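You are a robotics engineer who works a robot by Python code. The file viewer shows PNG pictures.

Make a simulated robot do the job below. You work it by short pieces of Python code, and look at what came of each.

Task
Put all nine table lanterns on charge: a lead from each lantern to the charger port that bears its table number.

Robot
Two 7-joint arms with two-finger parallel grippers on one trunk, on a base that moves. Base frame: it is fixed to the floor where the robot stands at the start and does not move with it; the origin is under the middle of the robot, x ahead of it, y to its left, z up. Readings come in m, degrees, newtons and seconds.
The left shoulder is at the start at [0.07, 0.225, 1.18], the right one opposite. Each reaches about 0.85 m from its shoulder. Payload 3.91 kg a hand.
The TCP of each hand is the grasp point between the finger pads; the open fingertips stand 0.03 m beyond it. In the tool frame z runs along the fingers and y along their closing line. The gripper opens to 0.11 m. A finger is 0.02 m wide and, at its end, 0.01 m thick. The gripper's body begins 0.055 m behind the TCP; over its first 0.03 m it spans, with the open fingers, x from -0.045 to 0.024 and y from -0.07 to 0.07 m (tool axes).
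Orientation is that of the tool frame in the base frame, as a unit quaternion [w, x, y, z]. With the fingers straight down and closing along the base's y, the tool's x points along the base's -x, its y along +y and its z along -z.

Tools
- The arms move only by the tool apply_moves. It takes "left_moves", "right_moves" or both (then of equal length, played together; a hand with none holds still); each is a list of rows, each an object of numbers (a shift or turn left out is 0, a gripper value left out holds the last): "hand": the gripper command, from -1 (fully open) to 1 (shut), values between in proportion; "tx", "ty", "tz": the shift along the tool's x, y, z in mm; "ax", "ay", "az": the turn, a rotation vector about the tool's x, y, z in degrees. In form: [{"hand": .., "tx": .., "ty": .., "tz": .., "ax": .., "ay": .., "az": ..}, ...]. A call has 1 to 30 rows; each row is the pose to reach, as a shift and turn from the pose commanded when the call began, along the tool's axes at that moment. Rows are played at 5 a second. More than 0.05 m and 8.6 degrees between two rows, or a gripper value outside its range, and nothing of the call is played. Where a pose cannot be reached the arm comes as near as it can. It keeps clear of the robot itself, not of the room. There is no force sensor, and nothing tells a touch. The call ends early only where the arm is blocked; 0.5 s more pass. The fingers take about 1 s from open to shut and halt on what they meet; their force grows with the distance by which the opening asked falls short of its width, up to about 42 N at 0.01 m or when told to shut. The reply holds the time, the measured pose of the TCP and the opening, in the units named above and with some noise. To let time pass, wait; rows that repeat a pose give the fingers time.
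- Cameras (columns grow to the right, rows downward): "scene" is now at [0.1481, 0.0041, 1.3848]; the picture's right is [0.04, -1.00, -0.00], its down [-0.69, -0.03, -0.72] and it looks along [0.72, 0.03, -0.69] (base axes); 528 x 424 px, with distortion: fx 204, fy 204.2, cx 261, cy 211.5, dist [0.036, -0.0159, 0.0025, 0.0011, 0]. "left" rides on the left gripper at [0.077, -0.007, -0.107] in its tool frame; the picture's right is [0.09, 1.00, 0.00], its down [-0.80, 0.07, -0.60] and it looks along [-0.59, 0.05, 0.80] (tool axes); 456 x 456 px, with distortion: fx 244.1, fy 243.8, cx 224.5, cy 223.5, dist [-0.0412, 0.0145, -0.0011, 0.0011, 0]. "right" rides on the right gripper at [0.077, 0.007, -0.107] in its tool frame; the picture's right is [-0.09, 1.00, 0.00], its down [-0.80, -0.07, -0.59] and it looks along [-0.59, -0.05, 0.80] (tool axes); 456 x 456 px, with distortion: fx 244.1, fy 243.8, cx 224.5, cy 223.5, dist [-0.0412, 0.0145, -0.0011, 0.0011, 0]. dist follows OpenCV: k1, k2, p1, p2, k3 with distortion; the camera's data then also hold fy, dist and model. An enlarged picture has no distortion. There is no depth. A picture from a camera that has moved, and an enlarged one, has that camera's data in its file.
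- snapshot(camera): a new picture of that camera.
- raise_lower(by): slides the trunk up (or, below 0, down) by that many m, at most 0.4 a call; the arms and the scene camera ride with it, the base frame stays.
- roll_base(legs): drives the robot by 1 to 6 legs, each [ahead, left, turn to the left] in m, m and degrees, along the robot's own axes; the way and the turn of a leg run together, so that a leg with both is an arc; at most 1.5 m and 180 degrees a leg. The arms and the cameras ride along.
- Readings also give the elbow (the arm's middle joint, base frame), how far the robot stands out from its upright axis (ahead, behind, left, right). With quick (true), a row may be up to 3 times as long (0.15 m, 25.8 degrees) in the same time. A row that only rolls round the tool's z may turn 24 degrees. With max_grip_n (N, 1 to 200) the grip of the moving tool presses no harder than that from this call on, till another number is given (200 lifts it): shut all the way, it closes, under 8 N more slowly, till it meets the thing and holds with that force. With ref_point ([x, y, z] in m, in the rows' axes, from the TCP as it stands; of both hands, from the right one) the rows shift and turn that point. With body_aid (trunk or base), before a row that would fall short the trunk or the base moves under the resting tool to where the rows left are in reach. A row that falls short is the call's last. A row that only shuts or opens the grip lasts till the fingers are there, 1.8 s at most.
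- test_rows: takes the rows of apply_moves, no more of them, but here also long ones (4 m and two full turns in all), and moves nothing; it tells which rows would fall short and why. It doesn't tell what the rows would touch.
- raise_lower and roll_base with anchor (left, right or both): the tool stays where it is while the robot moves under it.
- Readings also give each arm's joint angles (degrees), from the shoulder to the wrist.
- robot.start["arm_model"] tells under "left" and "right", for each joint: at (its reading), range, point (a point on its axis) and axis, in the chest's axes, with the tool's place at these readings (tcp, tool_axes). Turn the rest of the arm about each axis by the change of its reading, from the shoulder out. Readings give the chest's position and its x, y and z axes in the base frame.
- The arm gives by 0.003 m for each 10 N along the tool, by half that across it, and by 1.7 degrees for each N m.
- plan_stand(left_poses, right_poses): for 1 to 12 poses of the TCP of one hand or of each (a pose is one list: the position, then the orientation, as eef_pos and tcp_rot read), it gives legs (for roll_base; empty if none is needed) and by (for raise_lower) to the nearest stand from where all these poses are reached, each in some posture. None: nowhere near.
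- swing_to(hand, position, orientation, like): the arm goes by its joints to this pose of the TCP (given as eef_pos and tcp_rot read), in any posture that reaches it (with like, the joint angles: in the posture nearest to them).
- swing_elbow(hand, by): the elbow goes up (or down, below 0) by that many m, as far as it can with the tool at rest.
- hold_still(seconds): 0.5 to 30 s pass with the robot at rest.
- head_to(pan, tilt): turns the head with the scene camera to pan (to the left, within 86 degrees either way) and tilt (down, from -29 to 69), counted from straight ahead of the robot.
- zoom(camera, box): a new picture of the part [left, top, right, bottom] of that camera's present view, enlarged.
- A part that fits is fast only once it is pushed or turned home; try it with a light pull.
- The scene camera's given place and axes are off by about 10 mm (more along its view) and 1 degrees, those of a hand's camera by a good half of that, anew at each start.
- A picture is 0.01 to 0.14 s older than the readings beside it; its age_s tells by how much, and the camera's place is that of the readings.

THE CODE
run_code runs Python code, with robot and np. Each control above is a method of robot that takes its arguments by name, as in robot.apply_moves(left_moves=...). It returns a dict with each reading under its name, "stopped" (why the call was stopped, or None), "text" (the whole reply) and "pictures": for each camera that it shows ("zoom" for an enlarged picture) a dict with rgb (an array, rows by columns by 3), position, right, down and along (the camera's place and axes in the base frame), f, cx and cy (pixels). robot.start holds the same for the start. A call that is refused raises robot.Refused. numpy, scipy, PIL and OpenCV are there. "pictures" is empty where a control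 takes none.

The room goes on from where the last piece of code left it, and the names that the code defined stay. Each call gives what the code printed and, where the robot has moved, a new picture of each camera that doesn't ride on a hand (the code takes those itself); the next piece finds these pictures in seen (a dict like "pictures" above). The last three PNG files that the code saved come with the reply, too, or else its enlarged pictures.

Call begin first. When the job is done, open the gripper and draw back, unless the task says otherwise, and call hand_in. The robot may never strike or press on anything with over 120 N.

Request:
begin()

```text
The code runs in /workdir/runs/start0.
t: 0.0
left_eef_pos: [0.4479, 0.2028, 1.15]
left_tcp_rot: [-0.002, 0.001, 1.0, 0.0]
left_opening: 0.1099
left_joint angles: [151.4, 34.2, -128.1, 102.9, -83.8, 46.6, 144.2]
left_elbow: [0.2049, 0.3802, 1.4011]
right_eef_pos: [0.4057, -0.1782, 1.123]
right_tcp_rot: [0.0, 0.0, 1.0, 0.001]
right_opening: 0.1099
right_joint angles: [147.7, 39.6, -118.9, 114.8, -83.8, 42.8, 156.2]
right_elbow: [0.2093, -0.4038, 1.3765]
trunk travel left (down, up): [-0.675, 0.265]
robot x, y, heading: [0.0002, 0.0006, 0.1]
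stands out: [0.5, 0.265, 0.459, 0.478]
chest position: [0.0045, -0.0009, 1.1789]
chest axes: [[1.0, 0.0, -0.0035], [0.0, 1.0, 0.0], [0.0035, 0.0, 1.0]]
head pan, tilt: [2.5, 43.7]
at 0 s; pictures: scene
```

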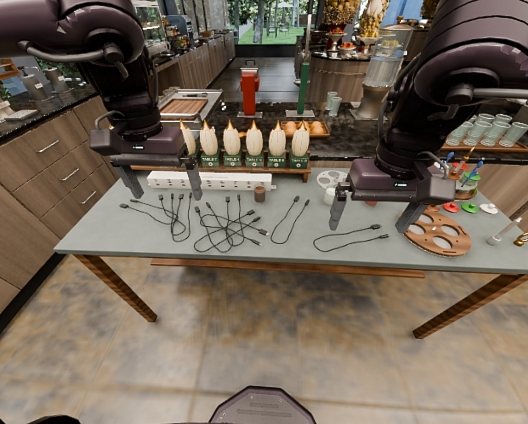

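```python
from PIL import Image
print(robot.start.keys())
print(robot.start['arm_model'])
r=robot.zoom(camera='scene',box=[110,100,350,280])
p=r['pictures']['zoom']; print({k:(v if k!='rgb' else v.shape) for k,v in p.items()})
Image.fromarray(p['rgb']).save('z0.png')
for c in ['left','right']:
    r=robot.snapshot(camera=c)
    p=r['pictures'][c];Image.fromarray(p['rgb']).save(c+'.png')
    print({k:(v if k!='rgb' else v.shape) for k,v in p.items()})
print(r['text'])
```

```text
dict_keys(['stopped', 'text', 't', 'left_eef_pos', 'left_tcp_rot', 'left_opening', 'left_joint angles', 'left_elbow', 'right_eef_pos', 'right_tcp_rot', 'right_opening', 'right_joint angles', 'right_elbow', 'trunk travel left (down, up)', 'robot x, y, heading', 'stands out', 'chest position', 'chest axes', 'head pan, tilt', 'pictures', 'arm_model'])
{'left': {'at': [151.36, 34.16, -128.14, 102.89, -83.79, 46.62, 144.16], 'range': [[-66.0, 170.0], [-23.0, 147.0], [-147.0, 147.0], [2.0, 144.0], [-84.0, 84.0], [-115.0, 115.0], [-172.0, 172.0]], 'point': [[0.0658, 0.155, 0.0004], [0.0658, 0.225, 0.0004], [0.1013, 0.2755, 0.0659], [0.1991, 0.3804, 0.2206], [0.3944, 0.172, 0.2151], [0.4389, 0.2039, 0.1639], [0.4392, 0.2039, 0.1089]], 'axis': [[0.0, -1.0, 0.0], [-0.8793, 0.0, 0.4762], [-0.3941, -0.5615, -0.7276], [0.5265, 0.511, -0.6795], [-0.5522, -0.4022, -0.7303], [-0.5857, 0.8105, -0.0035], [-0.0062, -0.0001, 1.0]], 'slides': [False, False, False, False, False, False, False], 'tcp': [0.4401, 0.2039, -0.0261], 'tool_axes': [[-1.0, -0.0002, -0.0062], [-0.0002, 1.0, 0.0001], [0.0062, 0.0001, -1.0]]}, 'right': {'at': [147.71, 39.64, -118.93, 114.8, -83.77, 42.75, 156.18], 'range': [[-66.0, 170.0], [-23.0, 147.0], [-147.0, 147.0], [2.0, 144.0], [-84.0, 84.0], [-115.0, 115.0], [-172.0, 172.0]], 'point': [[0.0658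, -0.155, 0.0004], [0.0658, -0.225, 0.0004], [0.1026, -0.2824, 0.0591], [0.2027, -0.4029, 0.2005], [0.3499, -0.1582, 0.1921], [0.3968, -0.1788, 0.1373], [0.3971, -0.1789, 0.0823]], 'axis': [[0.0, -1.0, 0.0], [0.8473, 0.0, -0.5312], [0.409, -0.638, 0.6524], [-0.5776, 0.3725, 0.7264], [0.6676, -0.2965, 0.6829], [0.4042, 0.9147, 0.0019], [0.0059, -0.0005, -1.0]], 'slides': [False, False, False, False, False, False, False], 'tcp': [0.3979, -0.1789, -0.0527], 'tool_axes': [[-1.0, 0.0004, -0.0059], [0.0004, 1.0, -0.0005], [0.0059, -0.0005, -1.0]]}}
{'position': array([0.1481, 0.0041, 1.3848]), 'right': array([ 4.39e-02, -9.99e-01, -2.00e-04]), 'down': array([-0.6925, -0.0303, -0.7208]), 'along': array([ 0.7201,  0.0318, -0.6932]), 'f': 453.5, 'cx': 331.5, 'cy': 260.0, 'age_s': 0.045, 'rgb': (425, 528, 3)}
{'position': array([0.3696, 0.1971, 1.257 ]), 'right': array([-8.840e-02,  9.961e-01, -4.000e-04]), 'down': array([0.8018, 0.0713, 0.5933]), 'along': array([ 0.5909,  0.0521, -0.805 ]), 'f': 244.1, 'cx': 224.5, 'cy': 223.5, 'fy': 243.8, 'dist': array([-0.0412,  0.0145, -0.0011,  0.0011,  0.    ]), 'model': 'radial', 'age_s': 0.027, 'rgb': (456, 456, 3)}
{'position': array([ 0.3276, -0.1709,  1.2309]), 'right': array([8.890e-02, 9.961e-01, 1.000e-04]), 'down': array([ 0.801 , -0.0716,  0.5945]), 'along': array([ 0.5921, -0.0528, -0.8041]), 'f': 244.1, 'cx': 224.5, 'cy': 223.5, 'fy': 243.8, 'dist': array([-0.0412,  0.0145, -0.0011,  0.0011,  0.    ]), 'model': 'radial', 'age_s': 0.026, 'rgb': (456, 456, 3)}
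taken
at 0 s; pictures: z0.png, left.png, right.png
```

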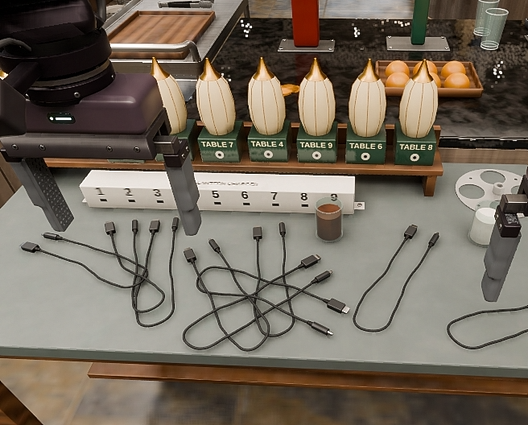

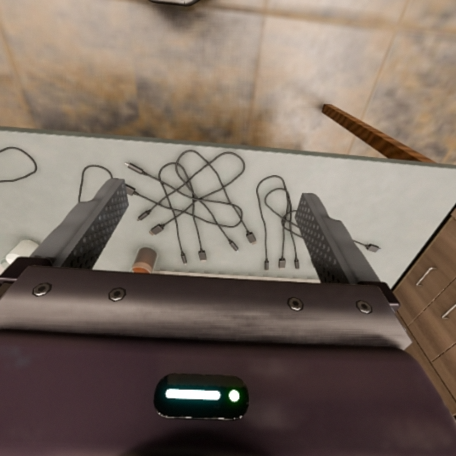

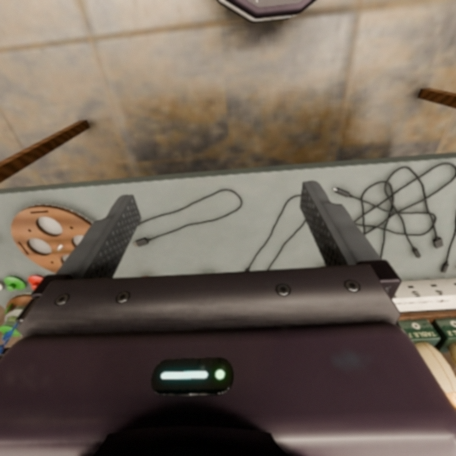

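```python
def Z(cam,box,name):
    r=robot.zoom(camera=cam,box=box); p=r['pictures']['zoom']
    Image.fromarray(p['rgb']).save(name); return p
a=Z('scene',[180,110,320,200],'a.png')
b=Z('scene',[185,185,285,260],'b.png')
c=Z('scene',[110,180,210,260],'c.png')
print(a['rgb'].shape)
```

```text
(425, 528, 3)
at 0 s; pictures: a.png, b.png, c.png
```

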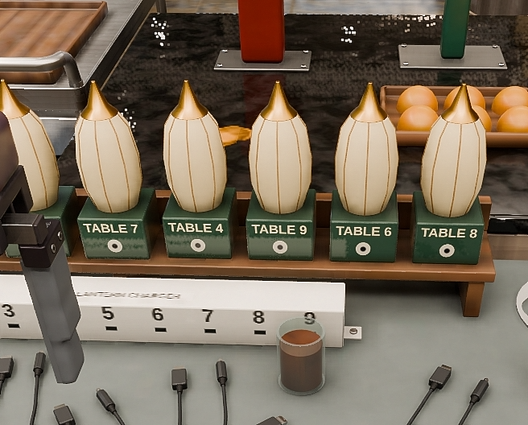

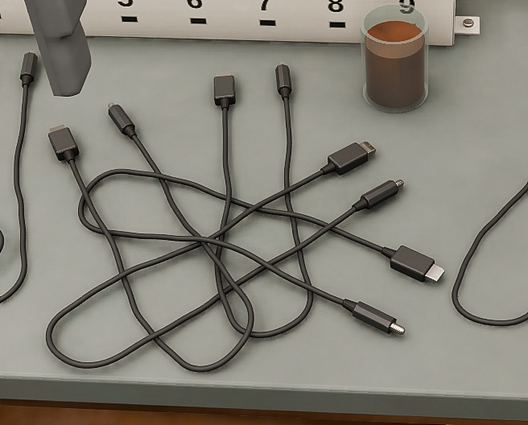

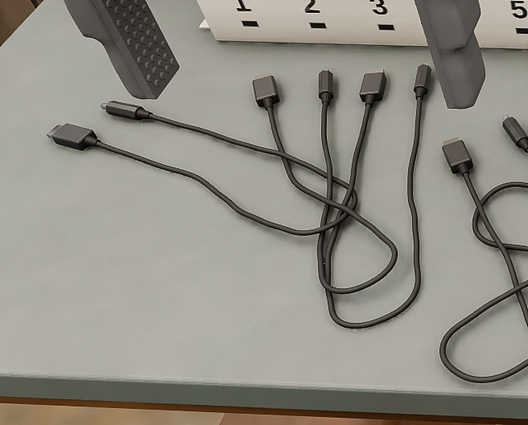

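```python
import time, os, cv2, pickle
print(os.getcwd())
lib='''
import numpy as np, cv2, time
from PIL import Image, ImageDraw
from scipy.spatial.transform import Rotation as Rot
np.set_printoptions(precision=4,suppress=True,linewidth=160)
def q2R(q): return Rot.from_quat([q[1],q[2],q[3],q[0]]).as_matrix()
def R2q(R):
    x,y,z,w=Rot.from_matrix(R).as_quat(); return [float(w),float(x),float(y),float(z)]
def rv(v): return Rot.from_rotvec(np.radians(np.array(v,float))).as_matrix()
def Rz(a): return rv([0,0,a])
def Ry(a): return rv([0,a,0])
def Rx(a): return rv([a,0,0])
DOWN=np.diag([-1.,1,-1])
def unit(v):
    v=np.array(v,float); return v/np.linalg.norm(v)
def ray(p,uv):
    uv=np.array(uv,float).reshape(-1,1,2)
    K=np.array([[p['f'],0,p['cx']],[0,p.get('fy',p['f']),p['cy']],[0,0,1.]])
    d=np.array(p.get('dist',np.zeros(5)),float)
    n=cv2.undistortPoints(uv,K,d).reshape(-1,2)
    v=n[:,0:1]*np.array(p['right'])+n[:,1:2]*np.array(p['down'])+np.array(p['along'])
    v/=np.linalg.norm(v,axis=1,keepdims=True)
    return v[0] if len(v)==1 else v
def proj(p,X):
    X=np.array(X,float).reshape(-1,3)-np.array(p['position'])
    c=np.stack([X@p['right'],X@p['down'],X@p['along']],1)
    K=np.array([[p['f'],0,p['cx']],[0,p.get('fy',p['f']),p['cy']],[0,0,1.]])
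    d=np.array(p.get('dist',np.zeros(5)),float)
    o=cv2.projectPoints(c,np.zeros(3),np.zeros(3),K,d)[0].reshape(-1,2)
    return o[0] if len(o)==1 else o
def onplane(p,uv,z=None,n=(0,0,1),d=None):
    n=np.array(n,float); d=z if d is None else d
    v=ray(p,uv); o=np.array(p['position'])
    t=(d-o@n)/(v@n)
    return o+(v*t if v.ndim==1 else v*t[:,None])
def tri(obs):
    A=np.zeros((3,3));b=np.zeros(3)
    for p,uv in obs:
        v=ray(p,uv);M=np.eye(3)-np.outer(v,v);A+=M;b+=M@np.array(p['position'])
    X=np.linalg.solve(A,b)
    return X,[float(np.round(np.linalg.norm(np.cross(X-p['position'],ray(p,uv)))*1000,2)) for p,uv in obs]
'''
open('lib.py','w').write(lib); exec(lib)
s=robot.start['pictures']['scene']
print({k:v for k,v in s.items() if k!='rgb'})
pl=robot.snapshot(camera='left'); print(pl.keys())
pl=pl['pictures']['left']; pr=robot.snapshot(camera='right')['pictures']['right']
print(tri([(pl,(130,165)),(pr,(338,190)),(s,(259,243))]))
print(tri([(pl,(377,248)),(s,(121,206))]))
print(tri([(pr,(139,242)),(s,(387,236))]))
```

```text
/workdir/runs/start0
{'position': array([0.1481, 0.0041, 1.3848]), 'right': array([ 0.0439, -0.999 , -0.0002]), 'down': array([-0.6925, -0.0303, -0.7208]), 'along': array([ 0.7201,  0.0318, -0.6932]), 'f': 204.0, 'cx': 261.0, 'cy': 211.5, 'fy': 204.2, 'dist': array([ 0.036 , -0.0159,  0.0025,  0.0011,  0.    ]), 'model': 'radial', 'age_s': 0.045}
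dict_keys(['stopped', 'text', 'taken', 'pictures'])
(array([0.5749, 0.0299, 0.8154]), [4.2, 2.45, 5.79])
(array([0.692 , 0.5531, 0.8687]), [3.24, 3.24])
(array([ 0.5198, -0.3074,  0.9731]), [15.01, 15.01])
at 0 s; pictures: none, as the robot has not moved
```

```python
lib2='''
S={}
CMD={}
def upd(r):
    for k,v in r.items():
        if k not in('pictures',): S[k]=v
    return r
def meas(h): return np.array(S[h+'_eef_pos'],float), q2R(S[h+'_tcp_rot'])
def resync(h=None):
    for k in ([h] if h else ['left','right']): CMD[k]=meas(k)
def mkrow(h,p,R,g=None):
    p0,R0=CMD[h]
    t=R0.T@(np.array(p)-p0)*1000; a=np.degrees(Rot.from_matrix(R0.T@R).as_rotvec())
    d=dict(tx=float(t[0]),ty=float(t[1]),tz=float(t[2]),ax=float(a[0]),ay=float(a[1]),az=float(a[2]))
    if g is not None: d['hand']=float(g)
    return d
def interp(p0,R0,p1,R1,step=0.03,astep=6):
    w=Rot.from_matrix(R0.T@R1).as_rotvec()
    n=int(max(1,np.ceil(np.linalg.norm(p1-p0)/step-1e-9),np.ceil(np.degrees(np.linalg.norm(w))/astep-1e-9)))
    return [(p0+(p1-p0)*i/n,R0@Rot.from_rotvec(w*i/n).as_matrix()) for i in range(1,n+1)]
def mkpath(h,wps,step=0.03,astep=6):
    p,R=CMD[h];out=[]
    for w in wps:
        p1=p if w[0] is None else np.array(w[0],float); R1=R if w[1] is None else w[1]
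        out+=interp(p,R,p1,R1,w[2] if len(w)>2 else step,astep);p,R=p1,R1
    return out
class Stop(Exception): pass
def play(h,poses,g=None,**kw):
    for i in range(0,len(poses),30):
        ch=poses[i:i+30]
        r=upd(robot.apply_moves(**{h+'_moves':[mkrow(h,p,R,g) for p,R in ch]},**kw))
        if r['stopped']:
            print('STOPPED',r['text']); resync(h); raise Stop(r['stopped'])
        CMD[h]=ch[-1]
    return r
def path(h,wps,g=None,step=0.03,astep=6,**kw):
    return play(h,mkpath(h,wps,step,astep),g,**kw)
def go(h,p=None,R=None,g=None,step=0.03,astep=6,**kw):
    return path(h,[(p,R)],g,step,astep,**kw)
def rel(h,d,**kw): return go(h,CMD[h][0]+np.array(d,float),**kw)
def gval(w): return float(np.clip(1-2*w/0.11,-1,1))
def grip(h,w,n=1,**kw):
    r=play(h,[CMD[h]]*n,gval(w),**kw); return S[h+'_opening']
def test(h,wps,step=0.1,astep=20):
    poses=mkpath(h,wps,step,astep)
    return robot.test_rows(**{h+'_moves':[mkrow(h,p,R) for p,R in poses]})['text']
def swing(h,p,R,like=None):
    kw={} if like is None else dict(like=[float(x) for x in like])
    r=upd(robot.swing_to(hand=h,position=[float(x) for x in p],orientation=R2q(R),**kw))
    if r['stopped']: print(r['text']); resync(h); raise Stop(r['stopped'])
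    CMD[h]=(np.array(p,float),R); return r
def err(h):
    p,R=meas(h);p0,R0=CMD[h]
    return np.round((p-p0)*1000,1),np.round(np.degrees(Rot.from_matrix(R@R0.T).as_rotvec()),2)
def st(h): print(h,'pos',S[h+'_eef_pos'],'open',S[h+'_opening'],'q',S[h+'_joint angles'],'elbow',S[h+'_elbow'],'err',*err(h),'t',S['t'])
def wait(t=0.5): return upd(robot.hold_still(seconds=t))
'''
open('lib2.py','w').write(lib2); exec(lib2)
upd(robot.start); resync()
for i in range(4):
    wait(); print(S['left_eef_pos'],S['left_tcp_rot'],S['right_eef_pos'],S['right_tcp_rot'],S['robot x, y, heading'],S['chest position'])
CMD['left']=(CMD['left'][0],DOWN.copy());CMD['right']=(CMD['right'][0],DOWN.copy())
print(test('left',[((0.3,0.5,1.12),DOWN)]))
print(test('right',[((0.3,-0.5,1.12),DOWN)]))
```

```text
[0.4483, 0.2028, 1.1505] [-0.002, 0.001, 1.0, 0.0] [0.4061, -0.1783, 1.1234] [0.0, 0.0, 1.0, 0.001] [0.0002, 0.0006, 0.1] [0.0045, -0.0009, 1.1789]
[0.4483, 0.2028, 1.1504] [-0.002, 0.001, 1.0, 0.0] [0.4061, -0.1783, 1.1234] [0.0, 0.0, 1.0, 0.001] [0.0002, 0.0006, 0.1] [0.0045, -0.0009, 1.1789]
[0.4483, 0.2028, 1.1504] [-0.002, 0.001, 1.0, 0.0] [0.406, -0.1783, 1.1234] [0.0, 0.0, 1.0, 0.001] [0.0002, 0.0006, 0.1] [0.0045, -0.0009, 1.1789]
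[0.4483, 0.2028, 1.1504] [-0.002, 0.001, 1.0, 0.0] [0.406, -0.1783, 1.1234] [0.0, 0.0, 1.0, 0.001] [0.0002, 0.0006, 0.1] [0.0045, -0.0009, 1.1789]
left hand would fall short: row 2, 3, 4 (row 2: joint 1, 3, 5 at its end (1 is at the shoulder); short by 0.059 m and 0.0 degrees; another posture of the arm reaches the last pose; with body_aid the robot looks for a place from which the rows are in reach)
right hand would fall short: row 2, 3, 4 (row 2: joint 1, 5 at its end (1 is at the shoulder); short by 0.059 m and 0.0 degrees; another posture of the arm reaches the last pose; with body_aid the robot looks for a place from which the rows are in reach)
at 2 s; pictures: scene
```

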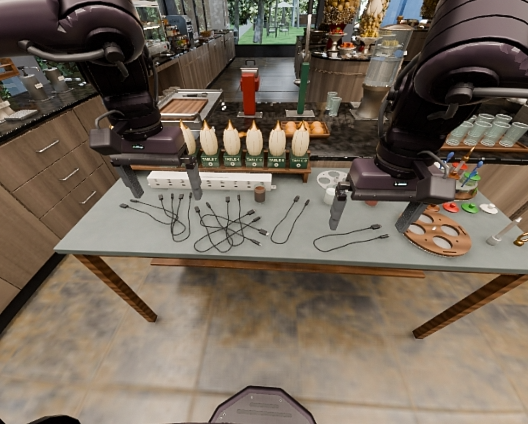

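```python
lib3='''
from scipy.optimize import least_squares
AM=robot.start['arm_model']
def fk(h,q,allp=False):
    m=AM[h];R=np.eye(3);t=np.zeros(3);pts=[]
    for i in range(7):
        a=unit(m['axis'][i]);c=np.array(m['point'][i])
        pts.append(R@c+t)
        Ri=Rot.from_rotvec(a*np.radians(q[i]-m['at'][i])).as_matrix()
        t=R@(c-Ri@c)+t;R=R@Ri
    p=R@np.array(m['tcp'])+t
    Rt=R@np.array(m['tool_axes']).T
    return (p,Rt,np.array(pts)) if allp else (p,Rt)
def chest(): return np.array(S['chest position']),np.array(S['chest axes']).T
def ik(h,p,R,q0=None,ch=None,w=0.002):
    c,C=chest() if ch is None else ch
    pc=C.T@(np.array(p)-c);Rc=C.T@R
    rg=np.array(AM[h]['range']);mid=rg.mean(1);half=(rg[:,1]-rg[:,0])/2
    if q0 is None:q0=S[h+'_joint angles']
    def f(q):
        a,B=fk(h,q)
        return np.r_[(a-pc),0.3*Rot.from_matrix(B@Rc.T).as_rotvec(),w*((q-mid)/half)**3]
    s=least_squares(f,np.clip(q0,rg[:,0]+.1,rg[:,1]-.1),bounds=(rg[:,0],rg[:,1]),x_scale=50,max_nfev=60)
    e=np.linalg.norm(s.fun[:6]);mg=np.min(np.minimum(s.x-rg[:,0],rg[:,1]-s.x))
    return s.x,e,mg
def iks(h,p,R,n=12,ch=None):
    rg=np.array(AM[h]['range']);rs=np.random.RandomState(0);out=[]
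    for i in range(n):
        q,e,mg=ik(h,p,R,rg[:,0]+rs.rand(7)*(rg[:,1]-rg[:,0]),ch)
        if e<0.002 and not any(np.abs(q-o[0]).max()<12 for o in out): out.append((q,e,mg))
    return sorted(out,key=lambda o:-o[2])
def TR(yaw=0,tilt=0,flip=False):
    """fingers down, leaning tilt deg forward (toward heading yaw); camera behind unless flip"""
    return Rz(yaw)@Ry(-tilt)@DOWN@(Rz(180) if flip else np.eye(3))
'''
open('lib3.py','w').write(lib3); exec(lib3)
print(TR(0,30))
t0=time.time()
for x in (0.45,0.6):
  for tl in (0,30):
    for fl in (0,1):
        print(x,tl,fl)
        for q,e,mg in iks('left',(x,0.2,0.9),TR(0,tl,fl)):
            print('   ',q.round(0),round(mg), (fk('left',q,True)[2][3]+chest()[0]).round(2))
print(time.time()-t0)
```

```text
[[-0.866  0.     0.5  ]
 [ 0.     1.     0.   ]
 [-0.5    0.    -0.866]]
0.45 0 0
0.45 0 1
    [ 114.   43. -123.  110.  -69.   11.  -26.] 15 [0.29 0.42 1.26]
    [-56. 143.  43. 112. -57.  16. -22.] 4 [0.28 0.39 1.31]
0.45 30 0
    [  91.   60. -101.  129.  -69.  -33.  154.] 15 [0.24 0.47 1.18]
    [ -3.  18. -19. 131.  37. -96. -12.] 13 [0.07 0.31 0.89]
0.45 30 1
    [  96.   59. -106.  129.  -67.  -32.  -25.] 15 [0.24 0.47 1.19]
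    [  3.  25. -28. 130.  57. -98. 159.] 13 [0.1  0.34 0.9 ]
    [  -6.   -8.    6.  132.  -33.  -95. -156.] 12 [0.06 0.19 0.88]
    [-54. 135.  38. 131. -48. -25. -17.] 12 [0.26 0.43 1.3 ]
0.6 0 0
0.6 0 1
    [ 106.   22. -126.   67.  -68.   25.  -45.] 16 [0.35 0.32 1.25]
    [113. -23. 141.  71.  56.  33.  42.] 0 [0.33 0.12 1.28]
0.6 30 0
    [ 20.   2. -11. 101.  28. -90. -17.] 25 [0.19 0.23 0.9 ]
    [ 85.  46. -91.  96. -64. -26. 133.] 20 [0.29 0.43 1.16]
0.6 30 1
    [ 24.   3. -16.  97.  57. -91. 140.] 24 [0.21 0.23 0.91]
    [ 90.  46. -99.  96. -61. -23. -44.] 23 [0.29 0.42 1.18]
    [  23.   -2.    7.   97.  -53.  -91. -134.] 21 [0.21 0.22 0.91]
    [-65. 145.  45.  99. -43. -10. -29.] 1 [0.3  0.39 1.28]
17.01537036895752
at 2 s; pictures: none, as the robot has not moved
```

```python
for h,y in (('left',0.52),('right',-0.5)):
    q0=[100,55,-106,120,-60,-25,-25]
    q,e,mg=ik(h,(0.40,y,1.08),TR(0,30,True),q0);print(q.round(),e,mg)
    swing(h,(0.40,y,1.08),TR(0,30,True),q); st(h)
a=Z('scene',[110,110,330,270],'a.png')
b=Z('scene',[120,115,220,200],'b.png')
c=Z('scene',[280,140,528,280],'c.png')
```

```text
[ 42. 123. -39. 113. -56.  21. -75.] 6.540416938780547e-06 23.989180435233976
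left pos [0.3994, 0.5189, 1.0798] open 0.1099 q [43.2, 123.3, -38.8, 114.2, -56.1, 20.5, -74.8] elbow [-0.0237, 0.4825, 1.3013] err [-0.6 -1.1 -0.2] [ 0.    0.09 -0.  ] t 7.5
[ 43. 123. -38. 117. -56.  19. -72.] 7.39064746887177e-06 24.256712667761306
right pos [0.4006, -0.4999, 1.0802] open 0.1099 q [43.0, 123.5, -37.5, 117.1, -56.1, 19.5, -71.6] elbow [-0.0224, -0.4842, 1.3006] err [0.6 0.1 0.2] [ 0.03  0.09 -0.11] t 12.9
at 13 s; pictures: scene, a.png, b.png, c.png
```

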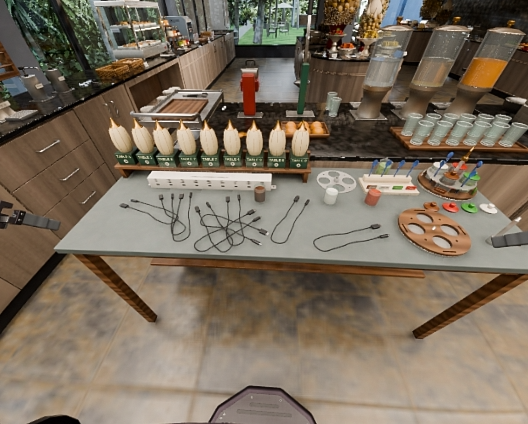

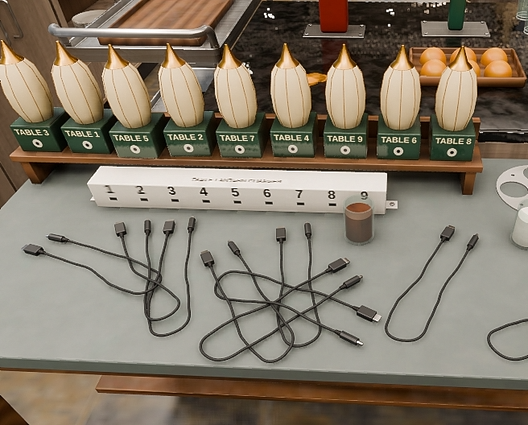

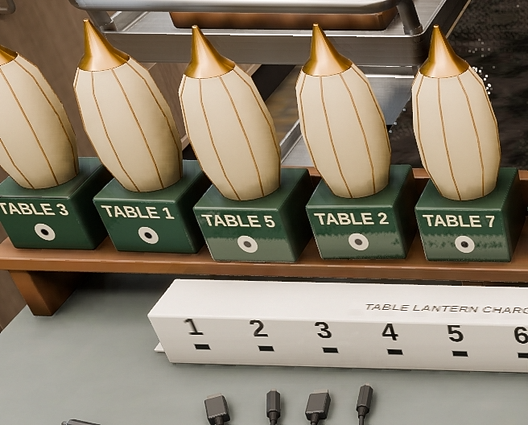

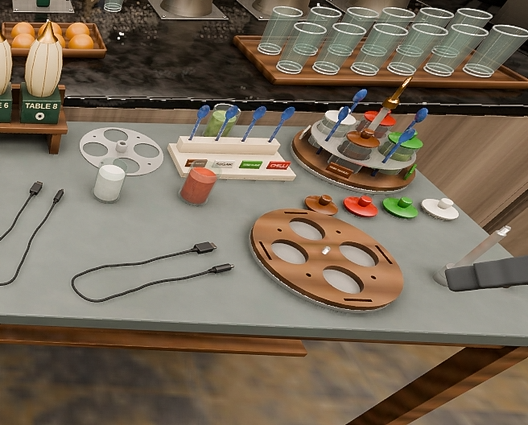

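```python
lib4='''
import pickle
PIC={}
def snap(h,name=None,save=False):
    r=robot.snapshot(camera=h);p=r['pictures'][h]
    p=dict(p);p['cam']=h
    if h!='scene': p['tcp']=meas(h)
    if name: PIC[name]=p
    if save: Image.fromarray(p['rgb']).save(name+'.png')
    return p
def zoom(h,box,name=None,save=True):
    r=robot.zoom(camera=h,box=[float(x) for x in box]);p=dict(r['pictures']['zoom']);p['cam']=h
    if h!='scene': p['tcp']=meas(h)
    if name: PIC[name]=p
    if save and name: Image.fromarray(p['rgb']).save(name+'.png')
    return p
def tile(ps,name,cols=2,scale=1):
    ims=[p['rgb'] if isinstance(p,dict) else p for p in ps]
    H=max(i.shape[0] for i in ims);W=max(i.shape[1] for i in ims);rows=(len(ims)+cols-1)//cols
    o=np.zeros((H*rows,W*cols,3),np.uint8)
    for k,i in enumerate(ims): o[(k//cols)*H:(k//cols)*H+i.shape[0],(k%cols)*W:(k%cols)*W+i.shape[1]]=i
    if scale!=1:o=cv2.resize(o,None,fx=scale,fy=scale,interpolation=cv2.INTER_CUBIC)
    Image.fromarray(o).save(name+'.png')
'''
open('lib4.py','w').write(lib4); exec(lib4)
snap('scene','s0')
RW=TR(0,45,True)
q,e,mg=ik('left',(0.55,0.4,1.05),RW,[95,55,-100,110,-60,-35,-35]);print(q.round(),e,mg)
swing('left',(0.55,0.4,1.05),RW,q);st('left')
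ps=[snap('left','L0')]
for i,y in enumerate((0.25,0.1)):
    go('left',(0.55,y,1.05));st('left');ps.append(snap('left','L%d'%(i+1)))
z=zoom('left',[100,0,356,256],'Lz',False);ps.append(z);print(z['rgb'].shape,z['f'],z['cx'],z['cy'])
tile(ps,'a')
```

```text
[ 82.  85. -70. 111. -61. -15. -69.] 1.0547872981234001e-05 23.155273374210275
left pos [0.5508, 0.4008, 1.0494] open 0.1099 q [64.7, 85.9, -51.7, 112.3, -61.3, -15.2, -69.2] elbow [0.1084, 0.5238, 1.1778] err [ 0.8  0.8 -0.6] [ 0.    0.23 -0.  ] t 15.5
left pos [0.5485, 0.2504, 1.0503] open 0.1099 q [75.8, 63.9, -59.0, 119.8, -79.3, -31.8, -44.1] elbow [0.2148, 0.4875, 1.1571] err [-1.5  0.4  0.3] [ 0.    0.08 -0.  ] t 17.1
left pos [0.5493, 0.0979, 1.0504] open 0.1099 q [105.4, 35.7, -93.0, 114.5, -81.0, -30.2, -12.9] elbow [0.3143, 0.3826, 1.2476] err [-0.7 -2.1  0.4] [0.11 0.18 0.04] t 18.6
(456, 456, 3) 423.2 222.5 398.5
at 19 s; pictures: scene, a.png
```

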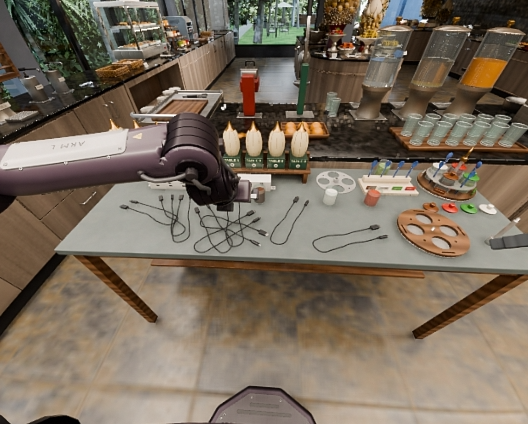

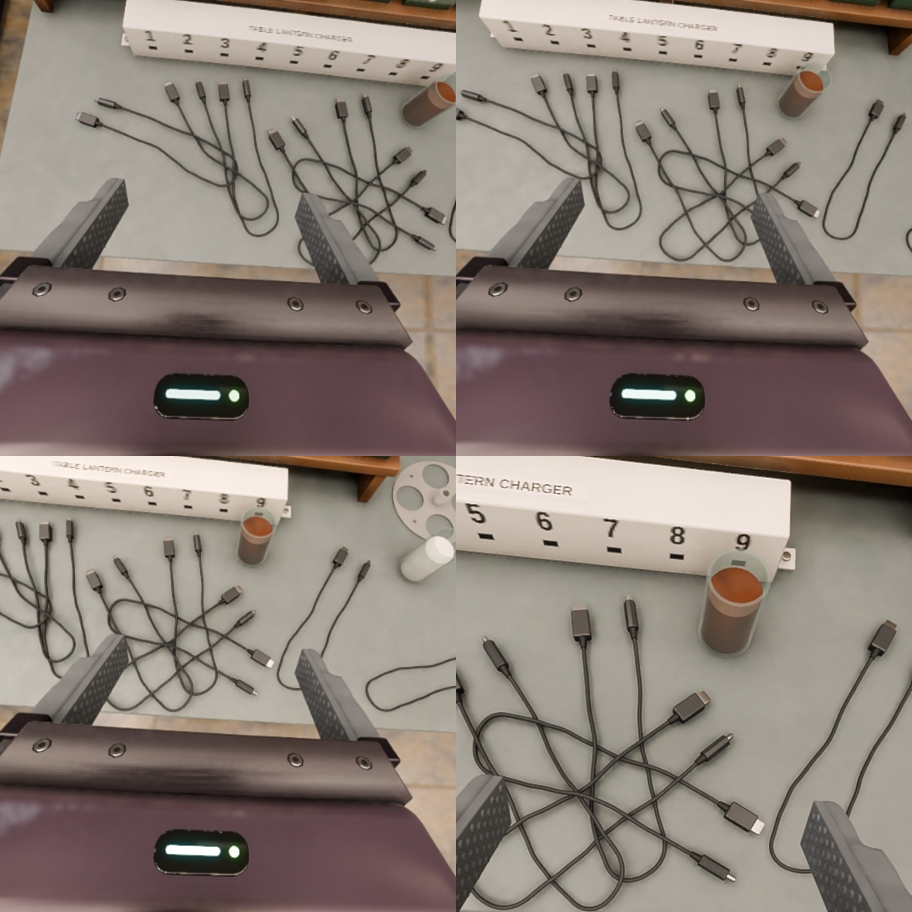

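```python
L0,L1,L2=PIC['L0'],PIC['L1'],PIC['L2']
print('port5',tri([(L0,(297,63)),(L1,(663-456,53)),(L2,(113,501-456))]))
print('port8',tri([(L0,(402,77)),(L1,(771-456,66)),(L2,(224,513-456))]))
print('port1',tri([(L0,(153,47)),(L1,(519-456,39))]))
print('plug',tri([(L0,(342,109)),(L1,(714-456,99)),(L2,(168,547-456))]))
print('plug',tri([(L0,(404,155)),(L1,(776-456,146)),(L2,(232,595-456))]))
s0=PIC['s0']
for uv in [(55,251),(528,274),(120,178),(259,200),(259,190)]: print(uv,onplane(s0,uv,0.8))
print(proj(s0,tri([(L0,(297,63)),(L1,(663-456,53)),(L2,(113,501-456))])[0]))
```

```text
port5 (array([0.859 , 0.2852, 0.8313]), [0.34, 1.7, 1.4])
port8 (array([0.8513, 0.1061, 0.8367]), [1.12, 2.37, 1.32])
port1 (array([0.8738, 0.5269, 0.8182]), [0.46, 0.46])
plug (array([0.8024, 0.1945, 0.8067]), [1.46, 1.84, 0.38])
plug (array([0.7284, 0.0828, 0.8037]), [1.31, 2.64, 1.41])
(55, 251) [0.5329 0.7228 0.8   ]
(528, 274) [ 0.5152 -0.8079  0.8   ]
(120, 178) [0.9645 0.7371 0.8   ]
(259, 200) [0.8274 0.043  0.8   ]
(259, 190) [0.8987 0.0466 0.8   ]
[204.7787 188.4355]
at 19 s; pictures: none, as the robot has not moved
```

```python
upd(robot.head_to(pan=55,tilt=40)); a=snap('scene','s_left')
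upd(robot.head_to(pan=0,tilt=65)); b=snap('scene','s_down')
upd(robot.head_to(pan=10,tilt=45))
tile([a,b],'a')
print(S['stands out'])
for uv in [(155,320),(415,335),(150,262),(0,340),(60,260)]: print(uv,onplane(s0,uv,0))
```

```text
[0.578, 0.265, 0.446, 0.571]
(155, 320) [0.584  0.6873 0.    ]
(415, 335) [ 0.5757 -0.8904  0.    ]
(150, 262) [0.9897 0.9014 0.    ]
(0, 340) [0.4348 1.5628 0.    ]
(60, 260) [0.9834 1.6035 0.    ]
at 23 s; pictures: scene, a.png
```

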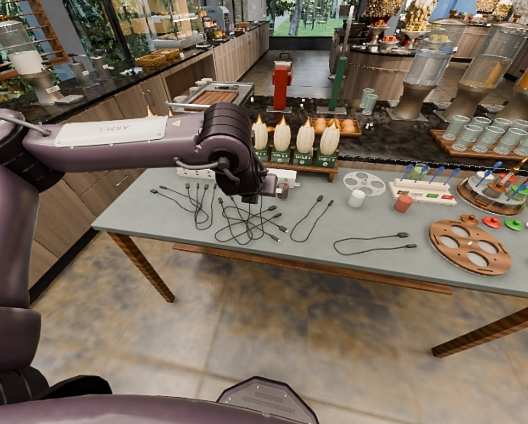

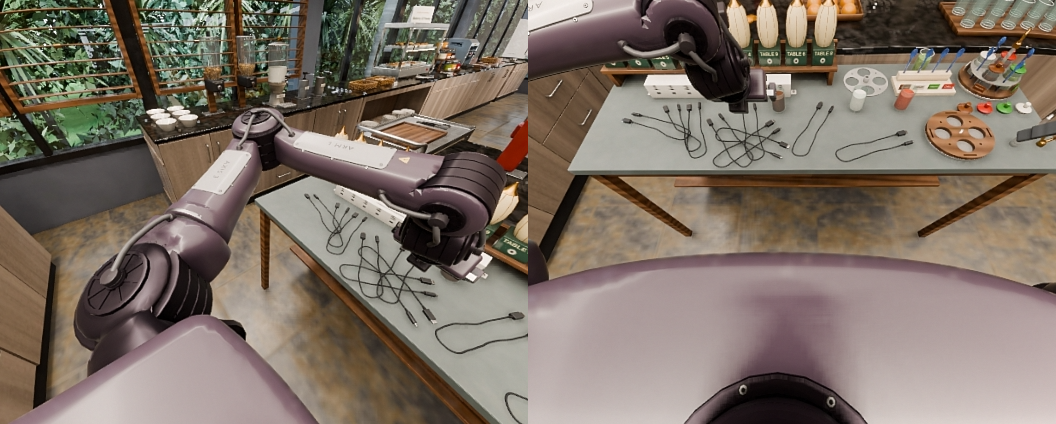

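```python
lib5='''
def base(): return np.array(S['robot x, y, heading'],float)
def drive(x=None,y=None,hd=0,anchor=None):
    b=base();x=b[0] if x is None else x;y=b[1] if y is None else y
    d=Rz(-b[2])@np.array([x-b[0],y-b[1],0])
    kw={} if anchor is None else dict(anchor=anchor)
    r=upd(robot.roll_base(legs=[[float(d[0]),float(d[1]),float(hd-b[2])]],**kw))
    resync()
    if r['stopped']: print(r['text']); raise Stop(r['stopped'])
    return base()
def trunk(by):
    r=upd(robot.raise_lower(by=by));resync()
    if r['stopped']: print(r['text']); raise Stop(r['stopped'])
def fine(h,p,R=None,tol=0.0003,n=3,**kw):
    p=np.array(p,float)
    for i in range(n):
        pm,Rm=meas(h);pc,Rc=CMD[h]
        dR=np.eye(3) if R is None else R@Rm.T
        if np.linalg.norm(p-pm)<tol and np.degrees(np.linalg.norm(Rot.from_matrix(dR).as_rotvec()))<0.35: break
        go(h,pc+(p-pm),dR@Rc,**kw)
    return np.round((meas(h)[0]-p)*1000,2)
'''
open('lib5.py','w').write(lib5); exec(lib5)
go('left',(0.5,0.2,1.08))
print(drive(0.2,0.15)); st('left'); st('right'); print(S['chest position'],S['chest axes'])
go('left',(0.72,0.42,1.0),TR(0,65,True));st('left')
a=snap('left','L3')
b=zoom('left',[120,0,330,210],'z3',False)
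tile([a,b],'a')
```

```text
[ 0.1986  0.1511 -0.    ]
left pos [0.699, 0.349, 1.0799] open 0.1099 q [125.7, 58.6, -106.7, 131.3, -74.1, -19.7, -19.4] elbow [0.4142, 0.616, 1.2827] err [0. 0. 0.] [0. 0. 0.] t 27.3
right pos [0.5984, -0.3531, 1.0805] open 0.1099 q [43.6, 123.4, -38.7, 117.6, -55.5, 19.0, -71.7] elbow [0.1745, -0.3346, 1.3084] err [0. 0. 0.] [0. 0. 0.] t 27.3
[0.2012, 0.1465, 1.1831] [[1.0, 0.0, -0.0026], [0.0, 1.0, 0.0006], [0.0026, -0.0006, 1.0]]
left pos [0.7207, 0.418, 0.9983] open 0.1099 q [105.2, 85.5, -123.6, 134.2, -9.8, -47.1, -80.3] elbow [0.3128, 0.6689, 1.1831] err [ 0.7 -2.  -1.7] [ 0.06  0.22 -0.1 ] t 29.3
at 29 s; pictures: scene, a.png
```

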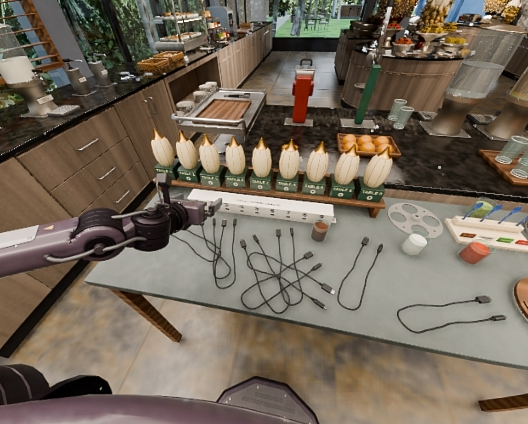

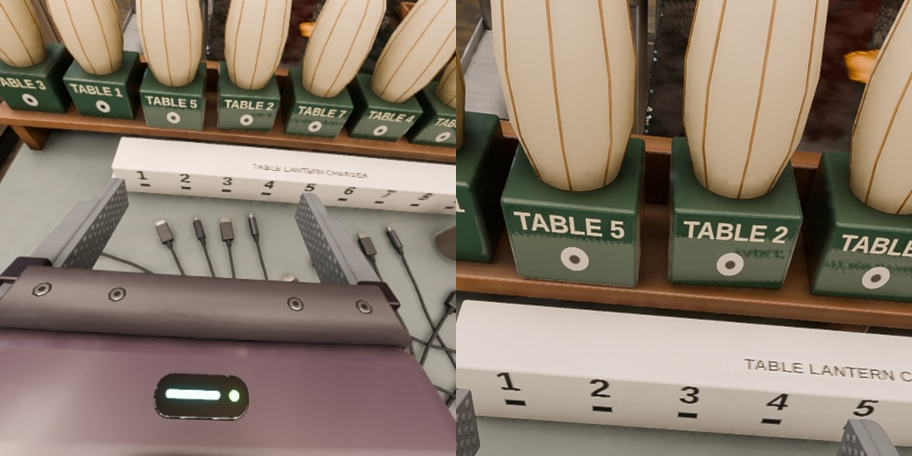

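```python
L3=PIC['L3']
def zoomat(h,X,size=76,name=None,save=False,p=None):
    if p is None: p=snap(h)
    u,v=proj(p,X); H,W=p['rgb'].shape[:2]
    if not(0<u<W and 0<v<H): return None
    sy=size*H/W
    l=float(np.clip(u-size/2,0,W-size));t=float(np.clip(v-sy/2,0,H-sy))
    return zoom(h,[l,t,l+size,t+sy],name,save)
print(tri([(L3,(227,192)),(L0,(224,55)),(L1,(586-456,44))]))
sc=snap('scene','s1')
print(tri([(L3,(246,118)),(s0,(187,162))]))
a=zoom('left',[190,150,266,226]);b=zoom('left',[208,70,284,146]);c=zoom('left',[150,200,226,276]);d=zoom('left',[200,200,276,276])
tile([a,b,c,d],'a')
```

```text
(array([0.8541, 0.4067, 0.8394]), [0.44, 2.13, 1.77])
(array([0.9626, 0.3836, 0.8894]), [9.48, 9.48])
at 29 s; pictures: a.png
```

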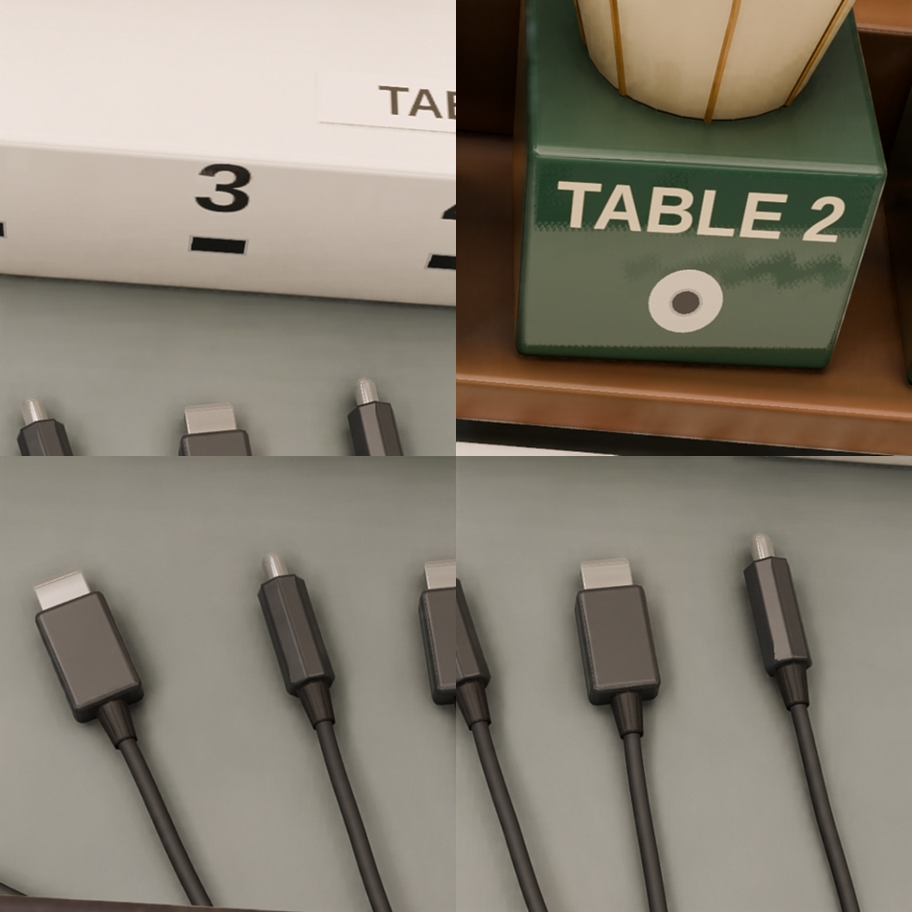

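```python
lib6='''
def det_port(z,X,maxd=0.012):
    g=cv2.GaussianBlur(z['rgb'].astype(np.float32).mean(2),(0,0),1.0)
    uv=proj(z,X);dist=(np.array(X)-z['position'])@z['along'];s=z['f']/dist
    hi=np.percentile(g,80);m=(g<0.45*hi).astype(np.uint8)
    cs,_=cv2.findContours(m,cv2.RETR_LIST,cv2.CHAIN_APPROX_NONE);best=None
    pr=proj(z,[np.array(X)+np.array([0,a*0.007,b*0.003]) for a,b in((1,1),(1,-1),(-1,-1),(-1,1))]).astype(np.float32)
    A0=cv2.contourArea(pr)
    for c in cs:
        A=cv2.contourArea(c)
        if not(0.45*A0<A<1.8*A0): continue
        if A/cv2.contourArea(cv2.convexHull(c))<0.9: continue
        x,y,w,h=cv2.boundingRect(c)
        if x<2 or y<2 or x+w>g.shape[1]-2 or y+h>g.shape[0]-2: continue
        M=cv2.moments(c);cc=np.array([M['m10'],M['m01']])/M['m00'];d=np.linalg.norm(cc-uv)/s
        if d<maxd and(best is None or d<best[0]): best=(d,cc,c[:,0,:])
    return None if best is None else best[1:]
def det_sock(z,X,maxd=0.02):
    im=z['rgb'].astype(np.float32);g=cv2.GaussianBlur(im[:,:,0],(0,0),1.0)
    uv=proj(z,X);dist=(np.array(X)-z['position'])@z['along'];s=z['f']/dist
    th=np.linspace(0,2*np.pi,24,endpoint=False)
    A0=cv2.contourArea(proj(z,np.array(X)+0.009*np.stack([0*th,np.cos(th),np.sin(th)],1)).astype(np.float32))
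    best=None
    r=int(maxd*s);u,v=int(uv[0]),int(uv[1]);sub=g[max(0,v-r):v+r,max(0,u-r):u+r]
    if sub.size==0: return None
    hi=np.percentile(sub,97)
    for k in (0.8,0.7,0.88):
        cs,_=cv2.findContours((g>k*hi).astype(np.uint8),cv2.RETR_LIST,cv2.CHAIN_APPROX_NONE)
        for c in cs:
            A=cv2.contourArea(c)
            if not(0.55*A0<A<1.8*A0) or len(c)<20: continue
            (cx,cy),(a,b),an=cv2.fitEllipse(c)
            if abs(A/(np.pi*a*b/4)-1)>0.03 or A/cv2.contourArea(cv2.convexHull(c))<0.95: continue
            d=np.hypot(cx-uv[0],cy-uv[1])/s
            if d<maxd and(best is None or d<best[0]): best=(d,np.array([cx,cy]),c[:,0,:])
        if best: break
    if best is None: return None
    # perspective-correct centre: back-project the outline on the face plane
    P=onplane(z,best[2],n=(1,0,0),d=X[0]);(cy_,cz_),(a,b),_=cv2.fitEllipse((P[:,1:]*1000).astype(np.float32))
    return proj(z,[X[0],cy_/1000,cz_/1000]),best[2],(a,b)
'''
open('lib6.py','w').write(lib6); exec(lib6)
FE={}
for n in range(1,10): FE['p%d'%n]=np.array([0.854,0.4067-0.06*(n-3),0.838])
ORDER=[3,1,5,2,7,4,9,6,8]
for uv,n in zip([(30,100),(101,107),(174,117),(246,118),(314,126),(383,130),(445,135)],ORDER):
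    print(n,onplane(L3,uv,n=(1,0,0),d=0.97))
for k,n in enumerate(ORDER): FE['s%d'%n]=onplane(L3,(246,118),n=(1,0,0),d=0.97)+np.array([0,-0.096*(k-3),0])
OBS=[]
def collect(h,keys=None,maxd=0.012):
    p=snap(h);got=[]
    for k in (keys or FE):
        u,v=proj(p,FE[k])
        if (FE[k]-p['position'])@p['along']<0.05 or not(15<u<441 and 15<v<(265 if h!='scene' else 420)): continue
        z=zoomat(h,FE[k],76,p=p)
        d=det_port(z,FE[k],maxd) if k[0]=='p' else det_sock(z,FE[k],max(maxd,0.02))
        if d is None: continue
        zz={a:b for a,b in z.items() if a!='rgb'}
        OBS.append((h,k,zz,d[0],d[1]));got.append(k)
    return got
print(collect('left'))
for pos,yaw,tilt,roll in [((0.72,0.52,1.0),-20,65,0),((0.74,0.6,0.98),-30,70,15),((0.78,0.42,0.95),0,60,0),((0.72,0.3,0.97),15,75,-15),((0.74,0.25,1.02),0,55,0)]:
    R=TR(yaw,tilt,True)@Rz(roll)
    try: go('left',pos,R)
    except Stop as e: print('stop')
    print(S['left_joint angles'],collect('left'))
for k in FE:
    o=[(z,uv) for h,kk,z,uv,_ in OBS if kk==k]
    if len(o)>1: print(k,*tri(o))
```

```text
3 [0.97   0.7034 0.8719]
1 [0.97   0.6006 0.8697]
5 [0.97   0.493  0.8625]
2 [0.97   0.3842 0.8721]
7 [0.97   0.2779 0.8696]
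4 [0.97   0.1692 0.8753]
9 [0.97   0.0672 0.8779]
['p1', 'p2', 'p3', 'p4', 's5', 's2', 's7', 's4']
[104.1, 103.7, -116.6, 119.7, -15.6, -0.2, -100.0] ['p1', 'p2', 'p3', 's1', 's5', 's2', 's7']
[99.2, 98.2, -118.5, 97.8, -5.4, 27.2, -120.5] ['p1', 's1', 's5', 's2']
[96.7, 71.8, -118.4, 118.7, -12.5, -42.4, -72.9] ['p2', 'p3', 'p4', 's5', 's2', 's7']
[99.5, 38.9, -135.9, 125.6, 25.3, -93.2, -61.3] ['p3', 'p4', 'p5', 'p6', 'p7', 's2', 's7', 's4']
[24.9, 26.4, -38.5, 125.7, 10.6, -86.1, -144.9] ['p4', 'p5', 'p6', 'p7', 's2', 's7', 's4', 's9']
p1 [0.8738 0.5263 0.8204] [3.05, 0.24, 2.95]
p2 [0.8721 0.4662 0.8198] [1.1, 2.17, 1.08]
p3 [0.8738 0.4059 0.8166] [0.41, 2.86, 0.79, 1.7]
p4 [0.873  0.3461 0.8168] [0.49, 0.08, 1.28, 1.23]
p5 [0.8753 0.2858 0.8136] [1.09, 1.09]
p6 [0.8756 0.2248 0.8133] [1.03, 1.03]
p7 [0.853  0.1702 0.8496] [5.76, 5.76]
s1 [0.9509 0.586  0.8905] [1.43, 1.43]
s5 [0.9402 0.4875 0.8877] [1.9, 0.73, 3.41, 2.21]
s2 [0.9494 0.3862 0.8862] [1.13, 1.51, 3.97, 1.5, 2.55, 1.02]
s7 [0.9495 0.2866 0.8852] [0.42, 2.43, 0.83, 1.85, 1.12]
s4 [0.9555 0.1848 0.8843] [0.69, 1.29, 1.26]
at 38 s; pictures: scene, 145_zoom.png, 146_zoom.png, 147_zoom.png
```

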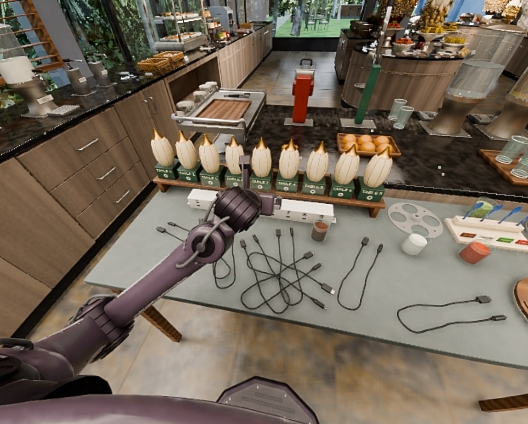

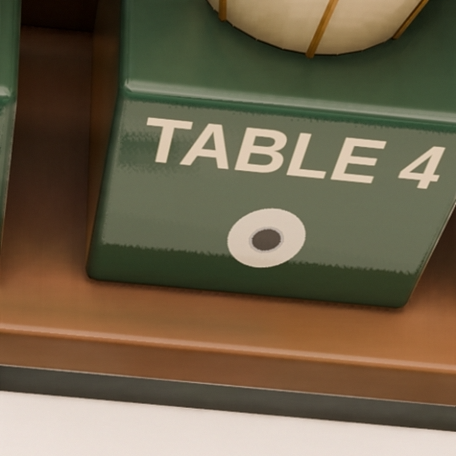

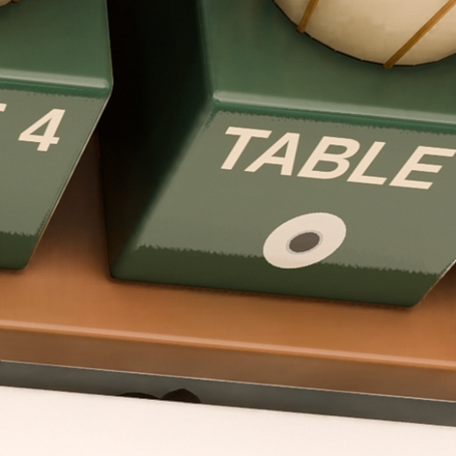

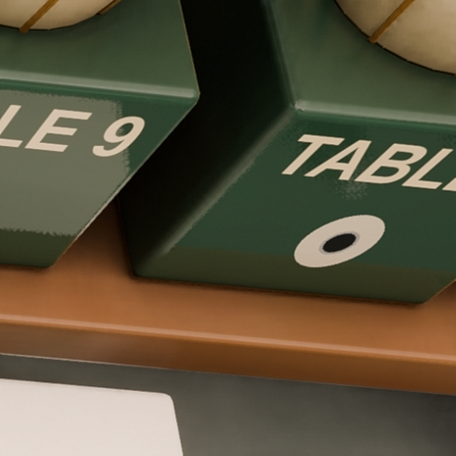

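```python
lib7='''
CAL={'left':np.zeros(6),'right':np.zeros(6),'scene':np.zeros(6)}
def cal(p,c=None):
    if p.get('caled') and c is None: p=dict(p,**p['raw'])
    elif p.get('caled'): p=dict(p,**p['raw'])
    c=CAL[p['cam']] if c is None else c
    M=np.stack([p['right'],p['down'],p['along']],1)
    U,_,Vt=np.linalg.svd(M);M=U@Vt
    M2=M@Rot.from_rotvec(c[3:6]).as_matrix()
    q=dict(p);q['raw']={k:p[k] for k in('position','right','down','along')};q['caled']=True
    q['position']=p['position']+M@c[:3];q['right'],q['down'],q['along']=M2.T
    return q
def bundle(obs,cams=('left',),verbose=True):
    keys=sorted({o[1] for o in obs if sum(oo[1]==o[1] for oo in obs)>1});obs=[o for o in obs if o[1] in keys]
    raw=[dict(o[2],**o[2].get('raw',{})) for o in obs]
    Ms=np.array([np.stack([p['right'],p['down'],p['along']],1) for p in raw]);U,_,Vt=np.linalg.svd(Ms);Ms=U@Vt
    Ps=np.array([p['position'] for p in raw]);N=np.array([[(o[3][0]-o[2]['cx'])/o[2]['f'],(o[3][1]-o[2]['cy'])/o[2]['f']] for o in obs])
    ki=np.array([keys.index(o[1]) for o in obs]);hs=np.array([o[0] for o in obs]);nc=len(cams)
    def f(x,pri=True):
        X=x[6*nc:].reshape(-1,3)[ki];c=np.einsum('nij,ni->nj',Ms,X-Ps);
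        for h in set(hs):
            cc=x[6*cams.index(h):6*cams.index(h)+6] if h in cams else CAL[h];m=hs==h
            c[m]=(c[m]-cc[:3])@Rot.from_rotvec(cc[3:]).as_matrix()
        r=((c[:,:2]-N*c[:,2:])*1000).ravel()
        return np.r_[r,np.concatenate([x[6*i:6*i+6]/np.r_[[.006]*3,[.012]*3]*0.3 for i in range(nc)] or [[]])] if pri else r.reshape(-1,2)
    x0=np.r_[np.concatenate([CAL[h] for h in cams] or [[]]),np.array([FE[k] for k in keys]).ravel()]
    s=least_squares(f,x0,loss='soft_l1',f_scale=0.4,x_scale=0.001)
    r=np.linalg.norm(f(s.x,False),axis=1)
    sd=np.sqrt(np.diag(np.linalg.inv(s.jac.T@s.jac)))*np.median(r)
    for i,h in enumerate(cams):
        CAL[h]=s.x[6*i:6*i+6]
        if verbose: print(h,'mm',CAL[h][:3]*1000,'deg',np.degrees(CAL[h][3:]),'sd',sd[6*i:6*i+3]*1000,np.degrees(sd[6*i+3:6*i+6]))
    for k,X in zip(keys,s.x[6*nc:].reshape(-1,3)): FE[k]=X
    if verbose: print('res mm median %.2f 90%% %.2f max %.2f n %d'%(np.median(r),np.percentile(r,90),r.max(),len(r)))
    return obs,r
_snap0=snap;_zoom0=zoom
def snap(h,name=None,save=False):
    p=cal(_snap0(h,name,save))
    if name: PIC[name]=p
    return p
def zoom(h,box,name=None,save=True):
    p=cal(_zoom0(h,box,name,save))
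    if name: PIC[name]=p
    return p
def blank(): Image.fromarray(np.zeros((8,8,3),np.uint8)).save('blank.png')
'''
open('lib7.py','w').write(lib7); exec(lib7)
OBS=[o for o in OBS if o[1]!='p7']
_=bundle(OBS)
for k in FE: print(k,FE[k])
blank()
```

```text
left mm [ 9.488  -2.8295 -4.4026] deg [-0.2409  0.1533 -0.4105] sd [0.4564 0.5341 0.4466] [0.0762 0.0599 0.0515]
res mm median 0.18 90% 0.49 max 0.69 n 38
p1 [0.872  0.517  0.8214]
p2 [0.8721 0.4566 0.8223]
p3 [0.8718 0.3967 0.824 ]
p4 [0.8721 0.3368 0.8244]
p5 [0.8727 0.2767 0.8245]
p6 [0.8733 0.2166 0.8247]
p7 [0.854  0.1667 0.838 ]
p8 [0.854  0.1067 0.838 ]
p9 [0.854  0.0467 0.838 ]
s3 [0.97   0.6722 0.8721]
s1 [0.9508 0.578  0.8896]
s5 [0.9395 0.4785 0.8901]
s2 [0.9477 0.3775 0.8913]
s7 [0.948  0.2784 0.8921]
s4 [0.9536 0.1778 0.8932]
s9 [0.97   0.0962 0.8721]
s6 [0.97   0.0002 0.8721]
s8 [ 0.97   -0.0958  0.8721]
at 38 s; pictures: blank.png
```

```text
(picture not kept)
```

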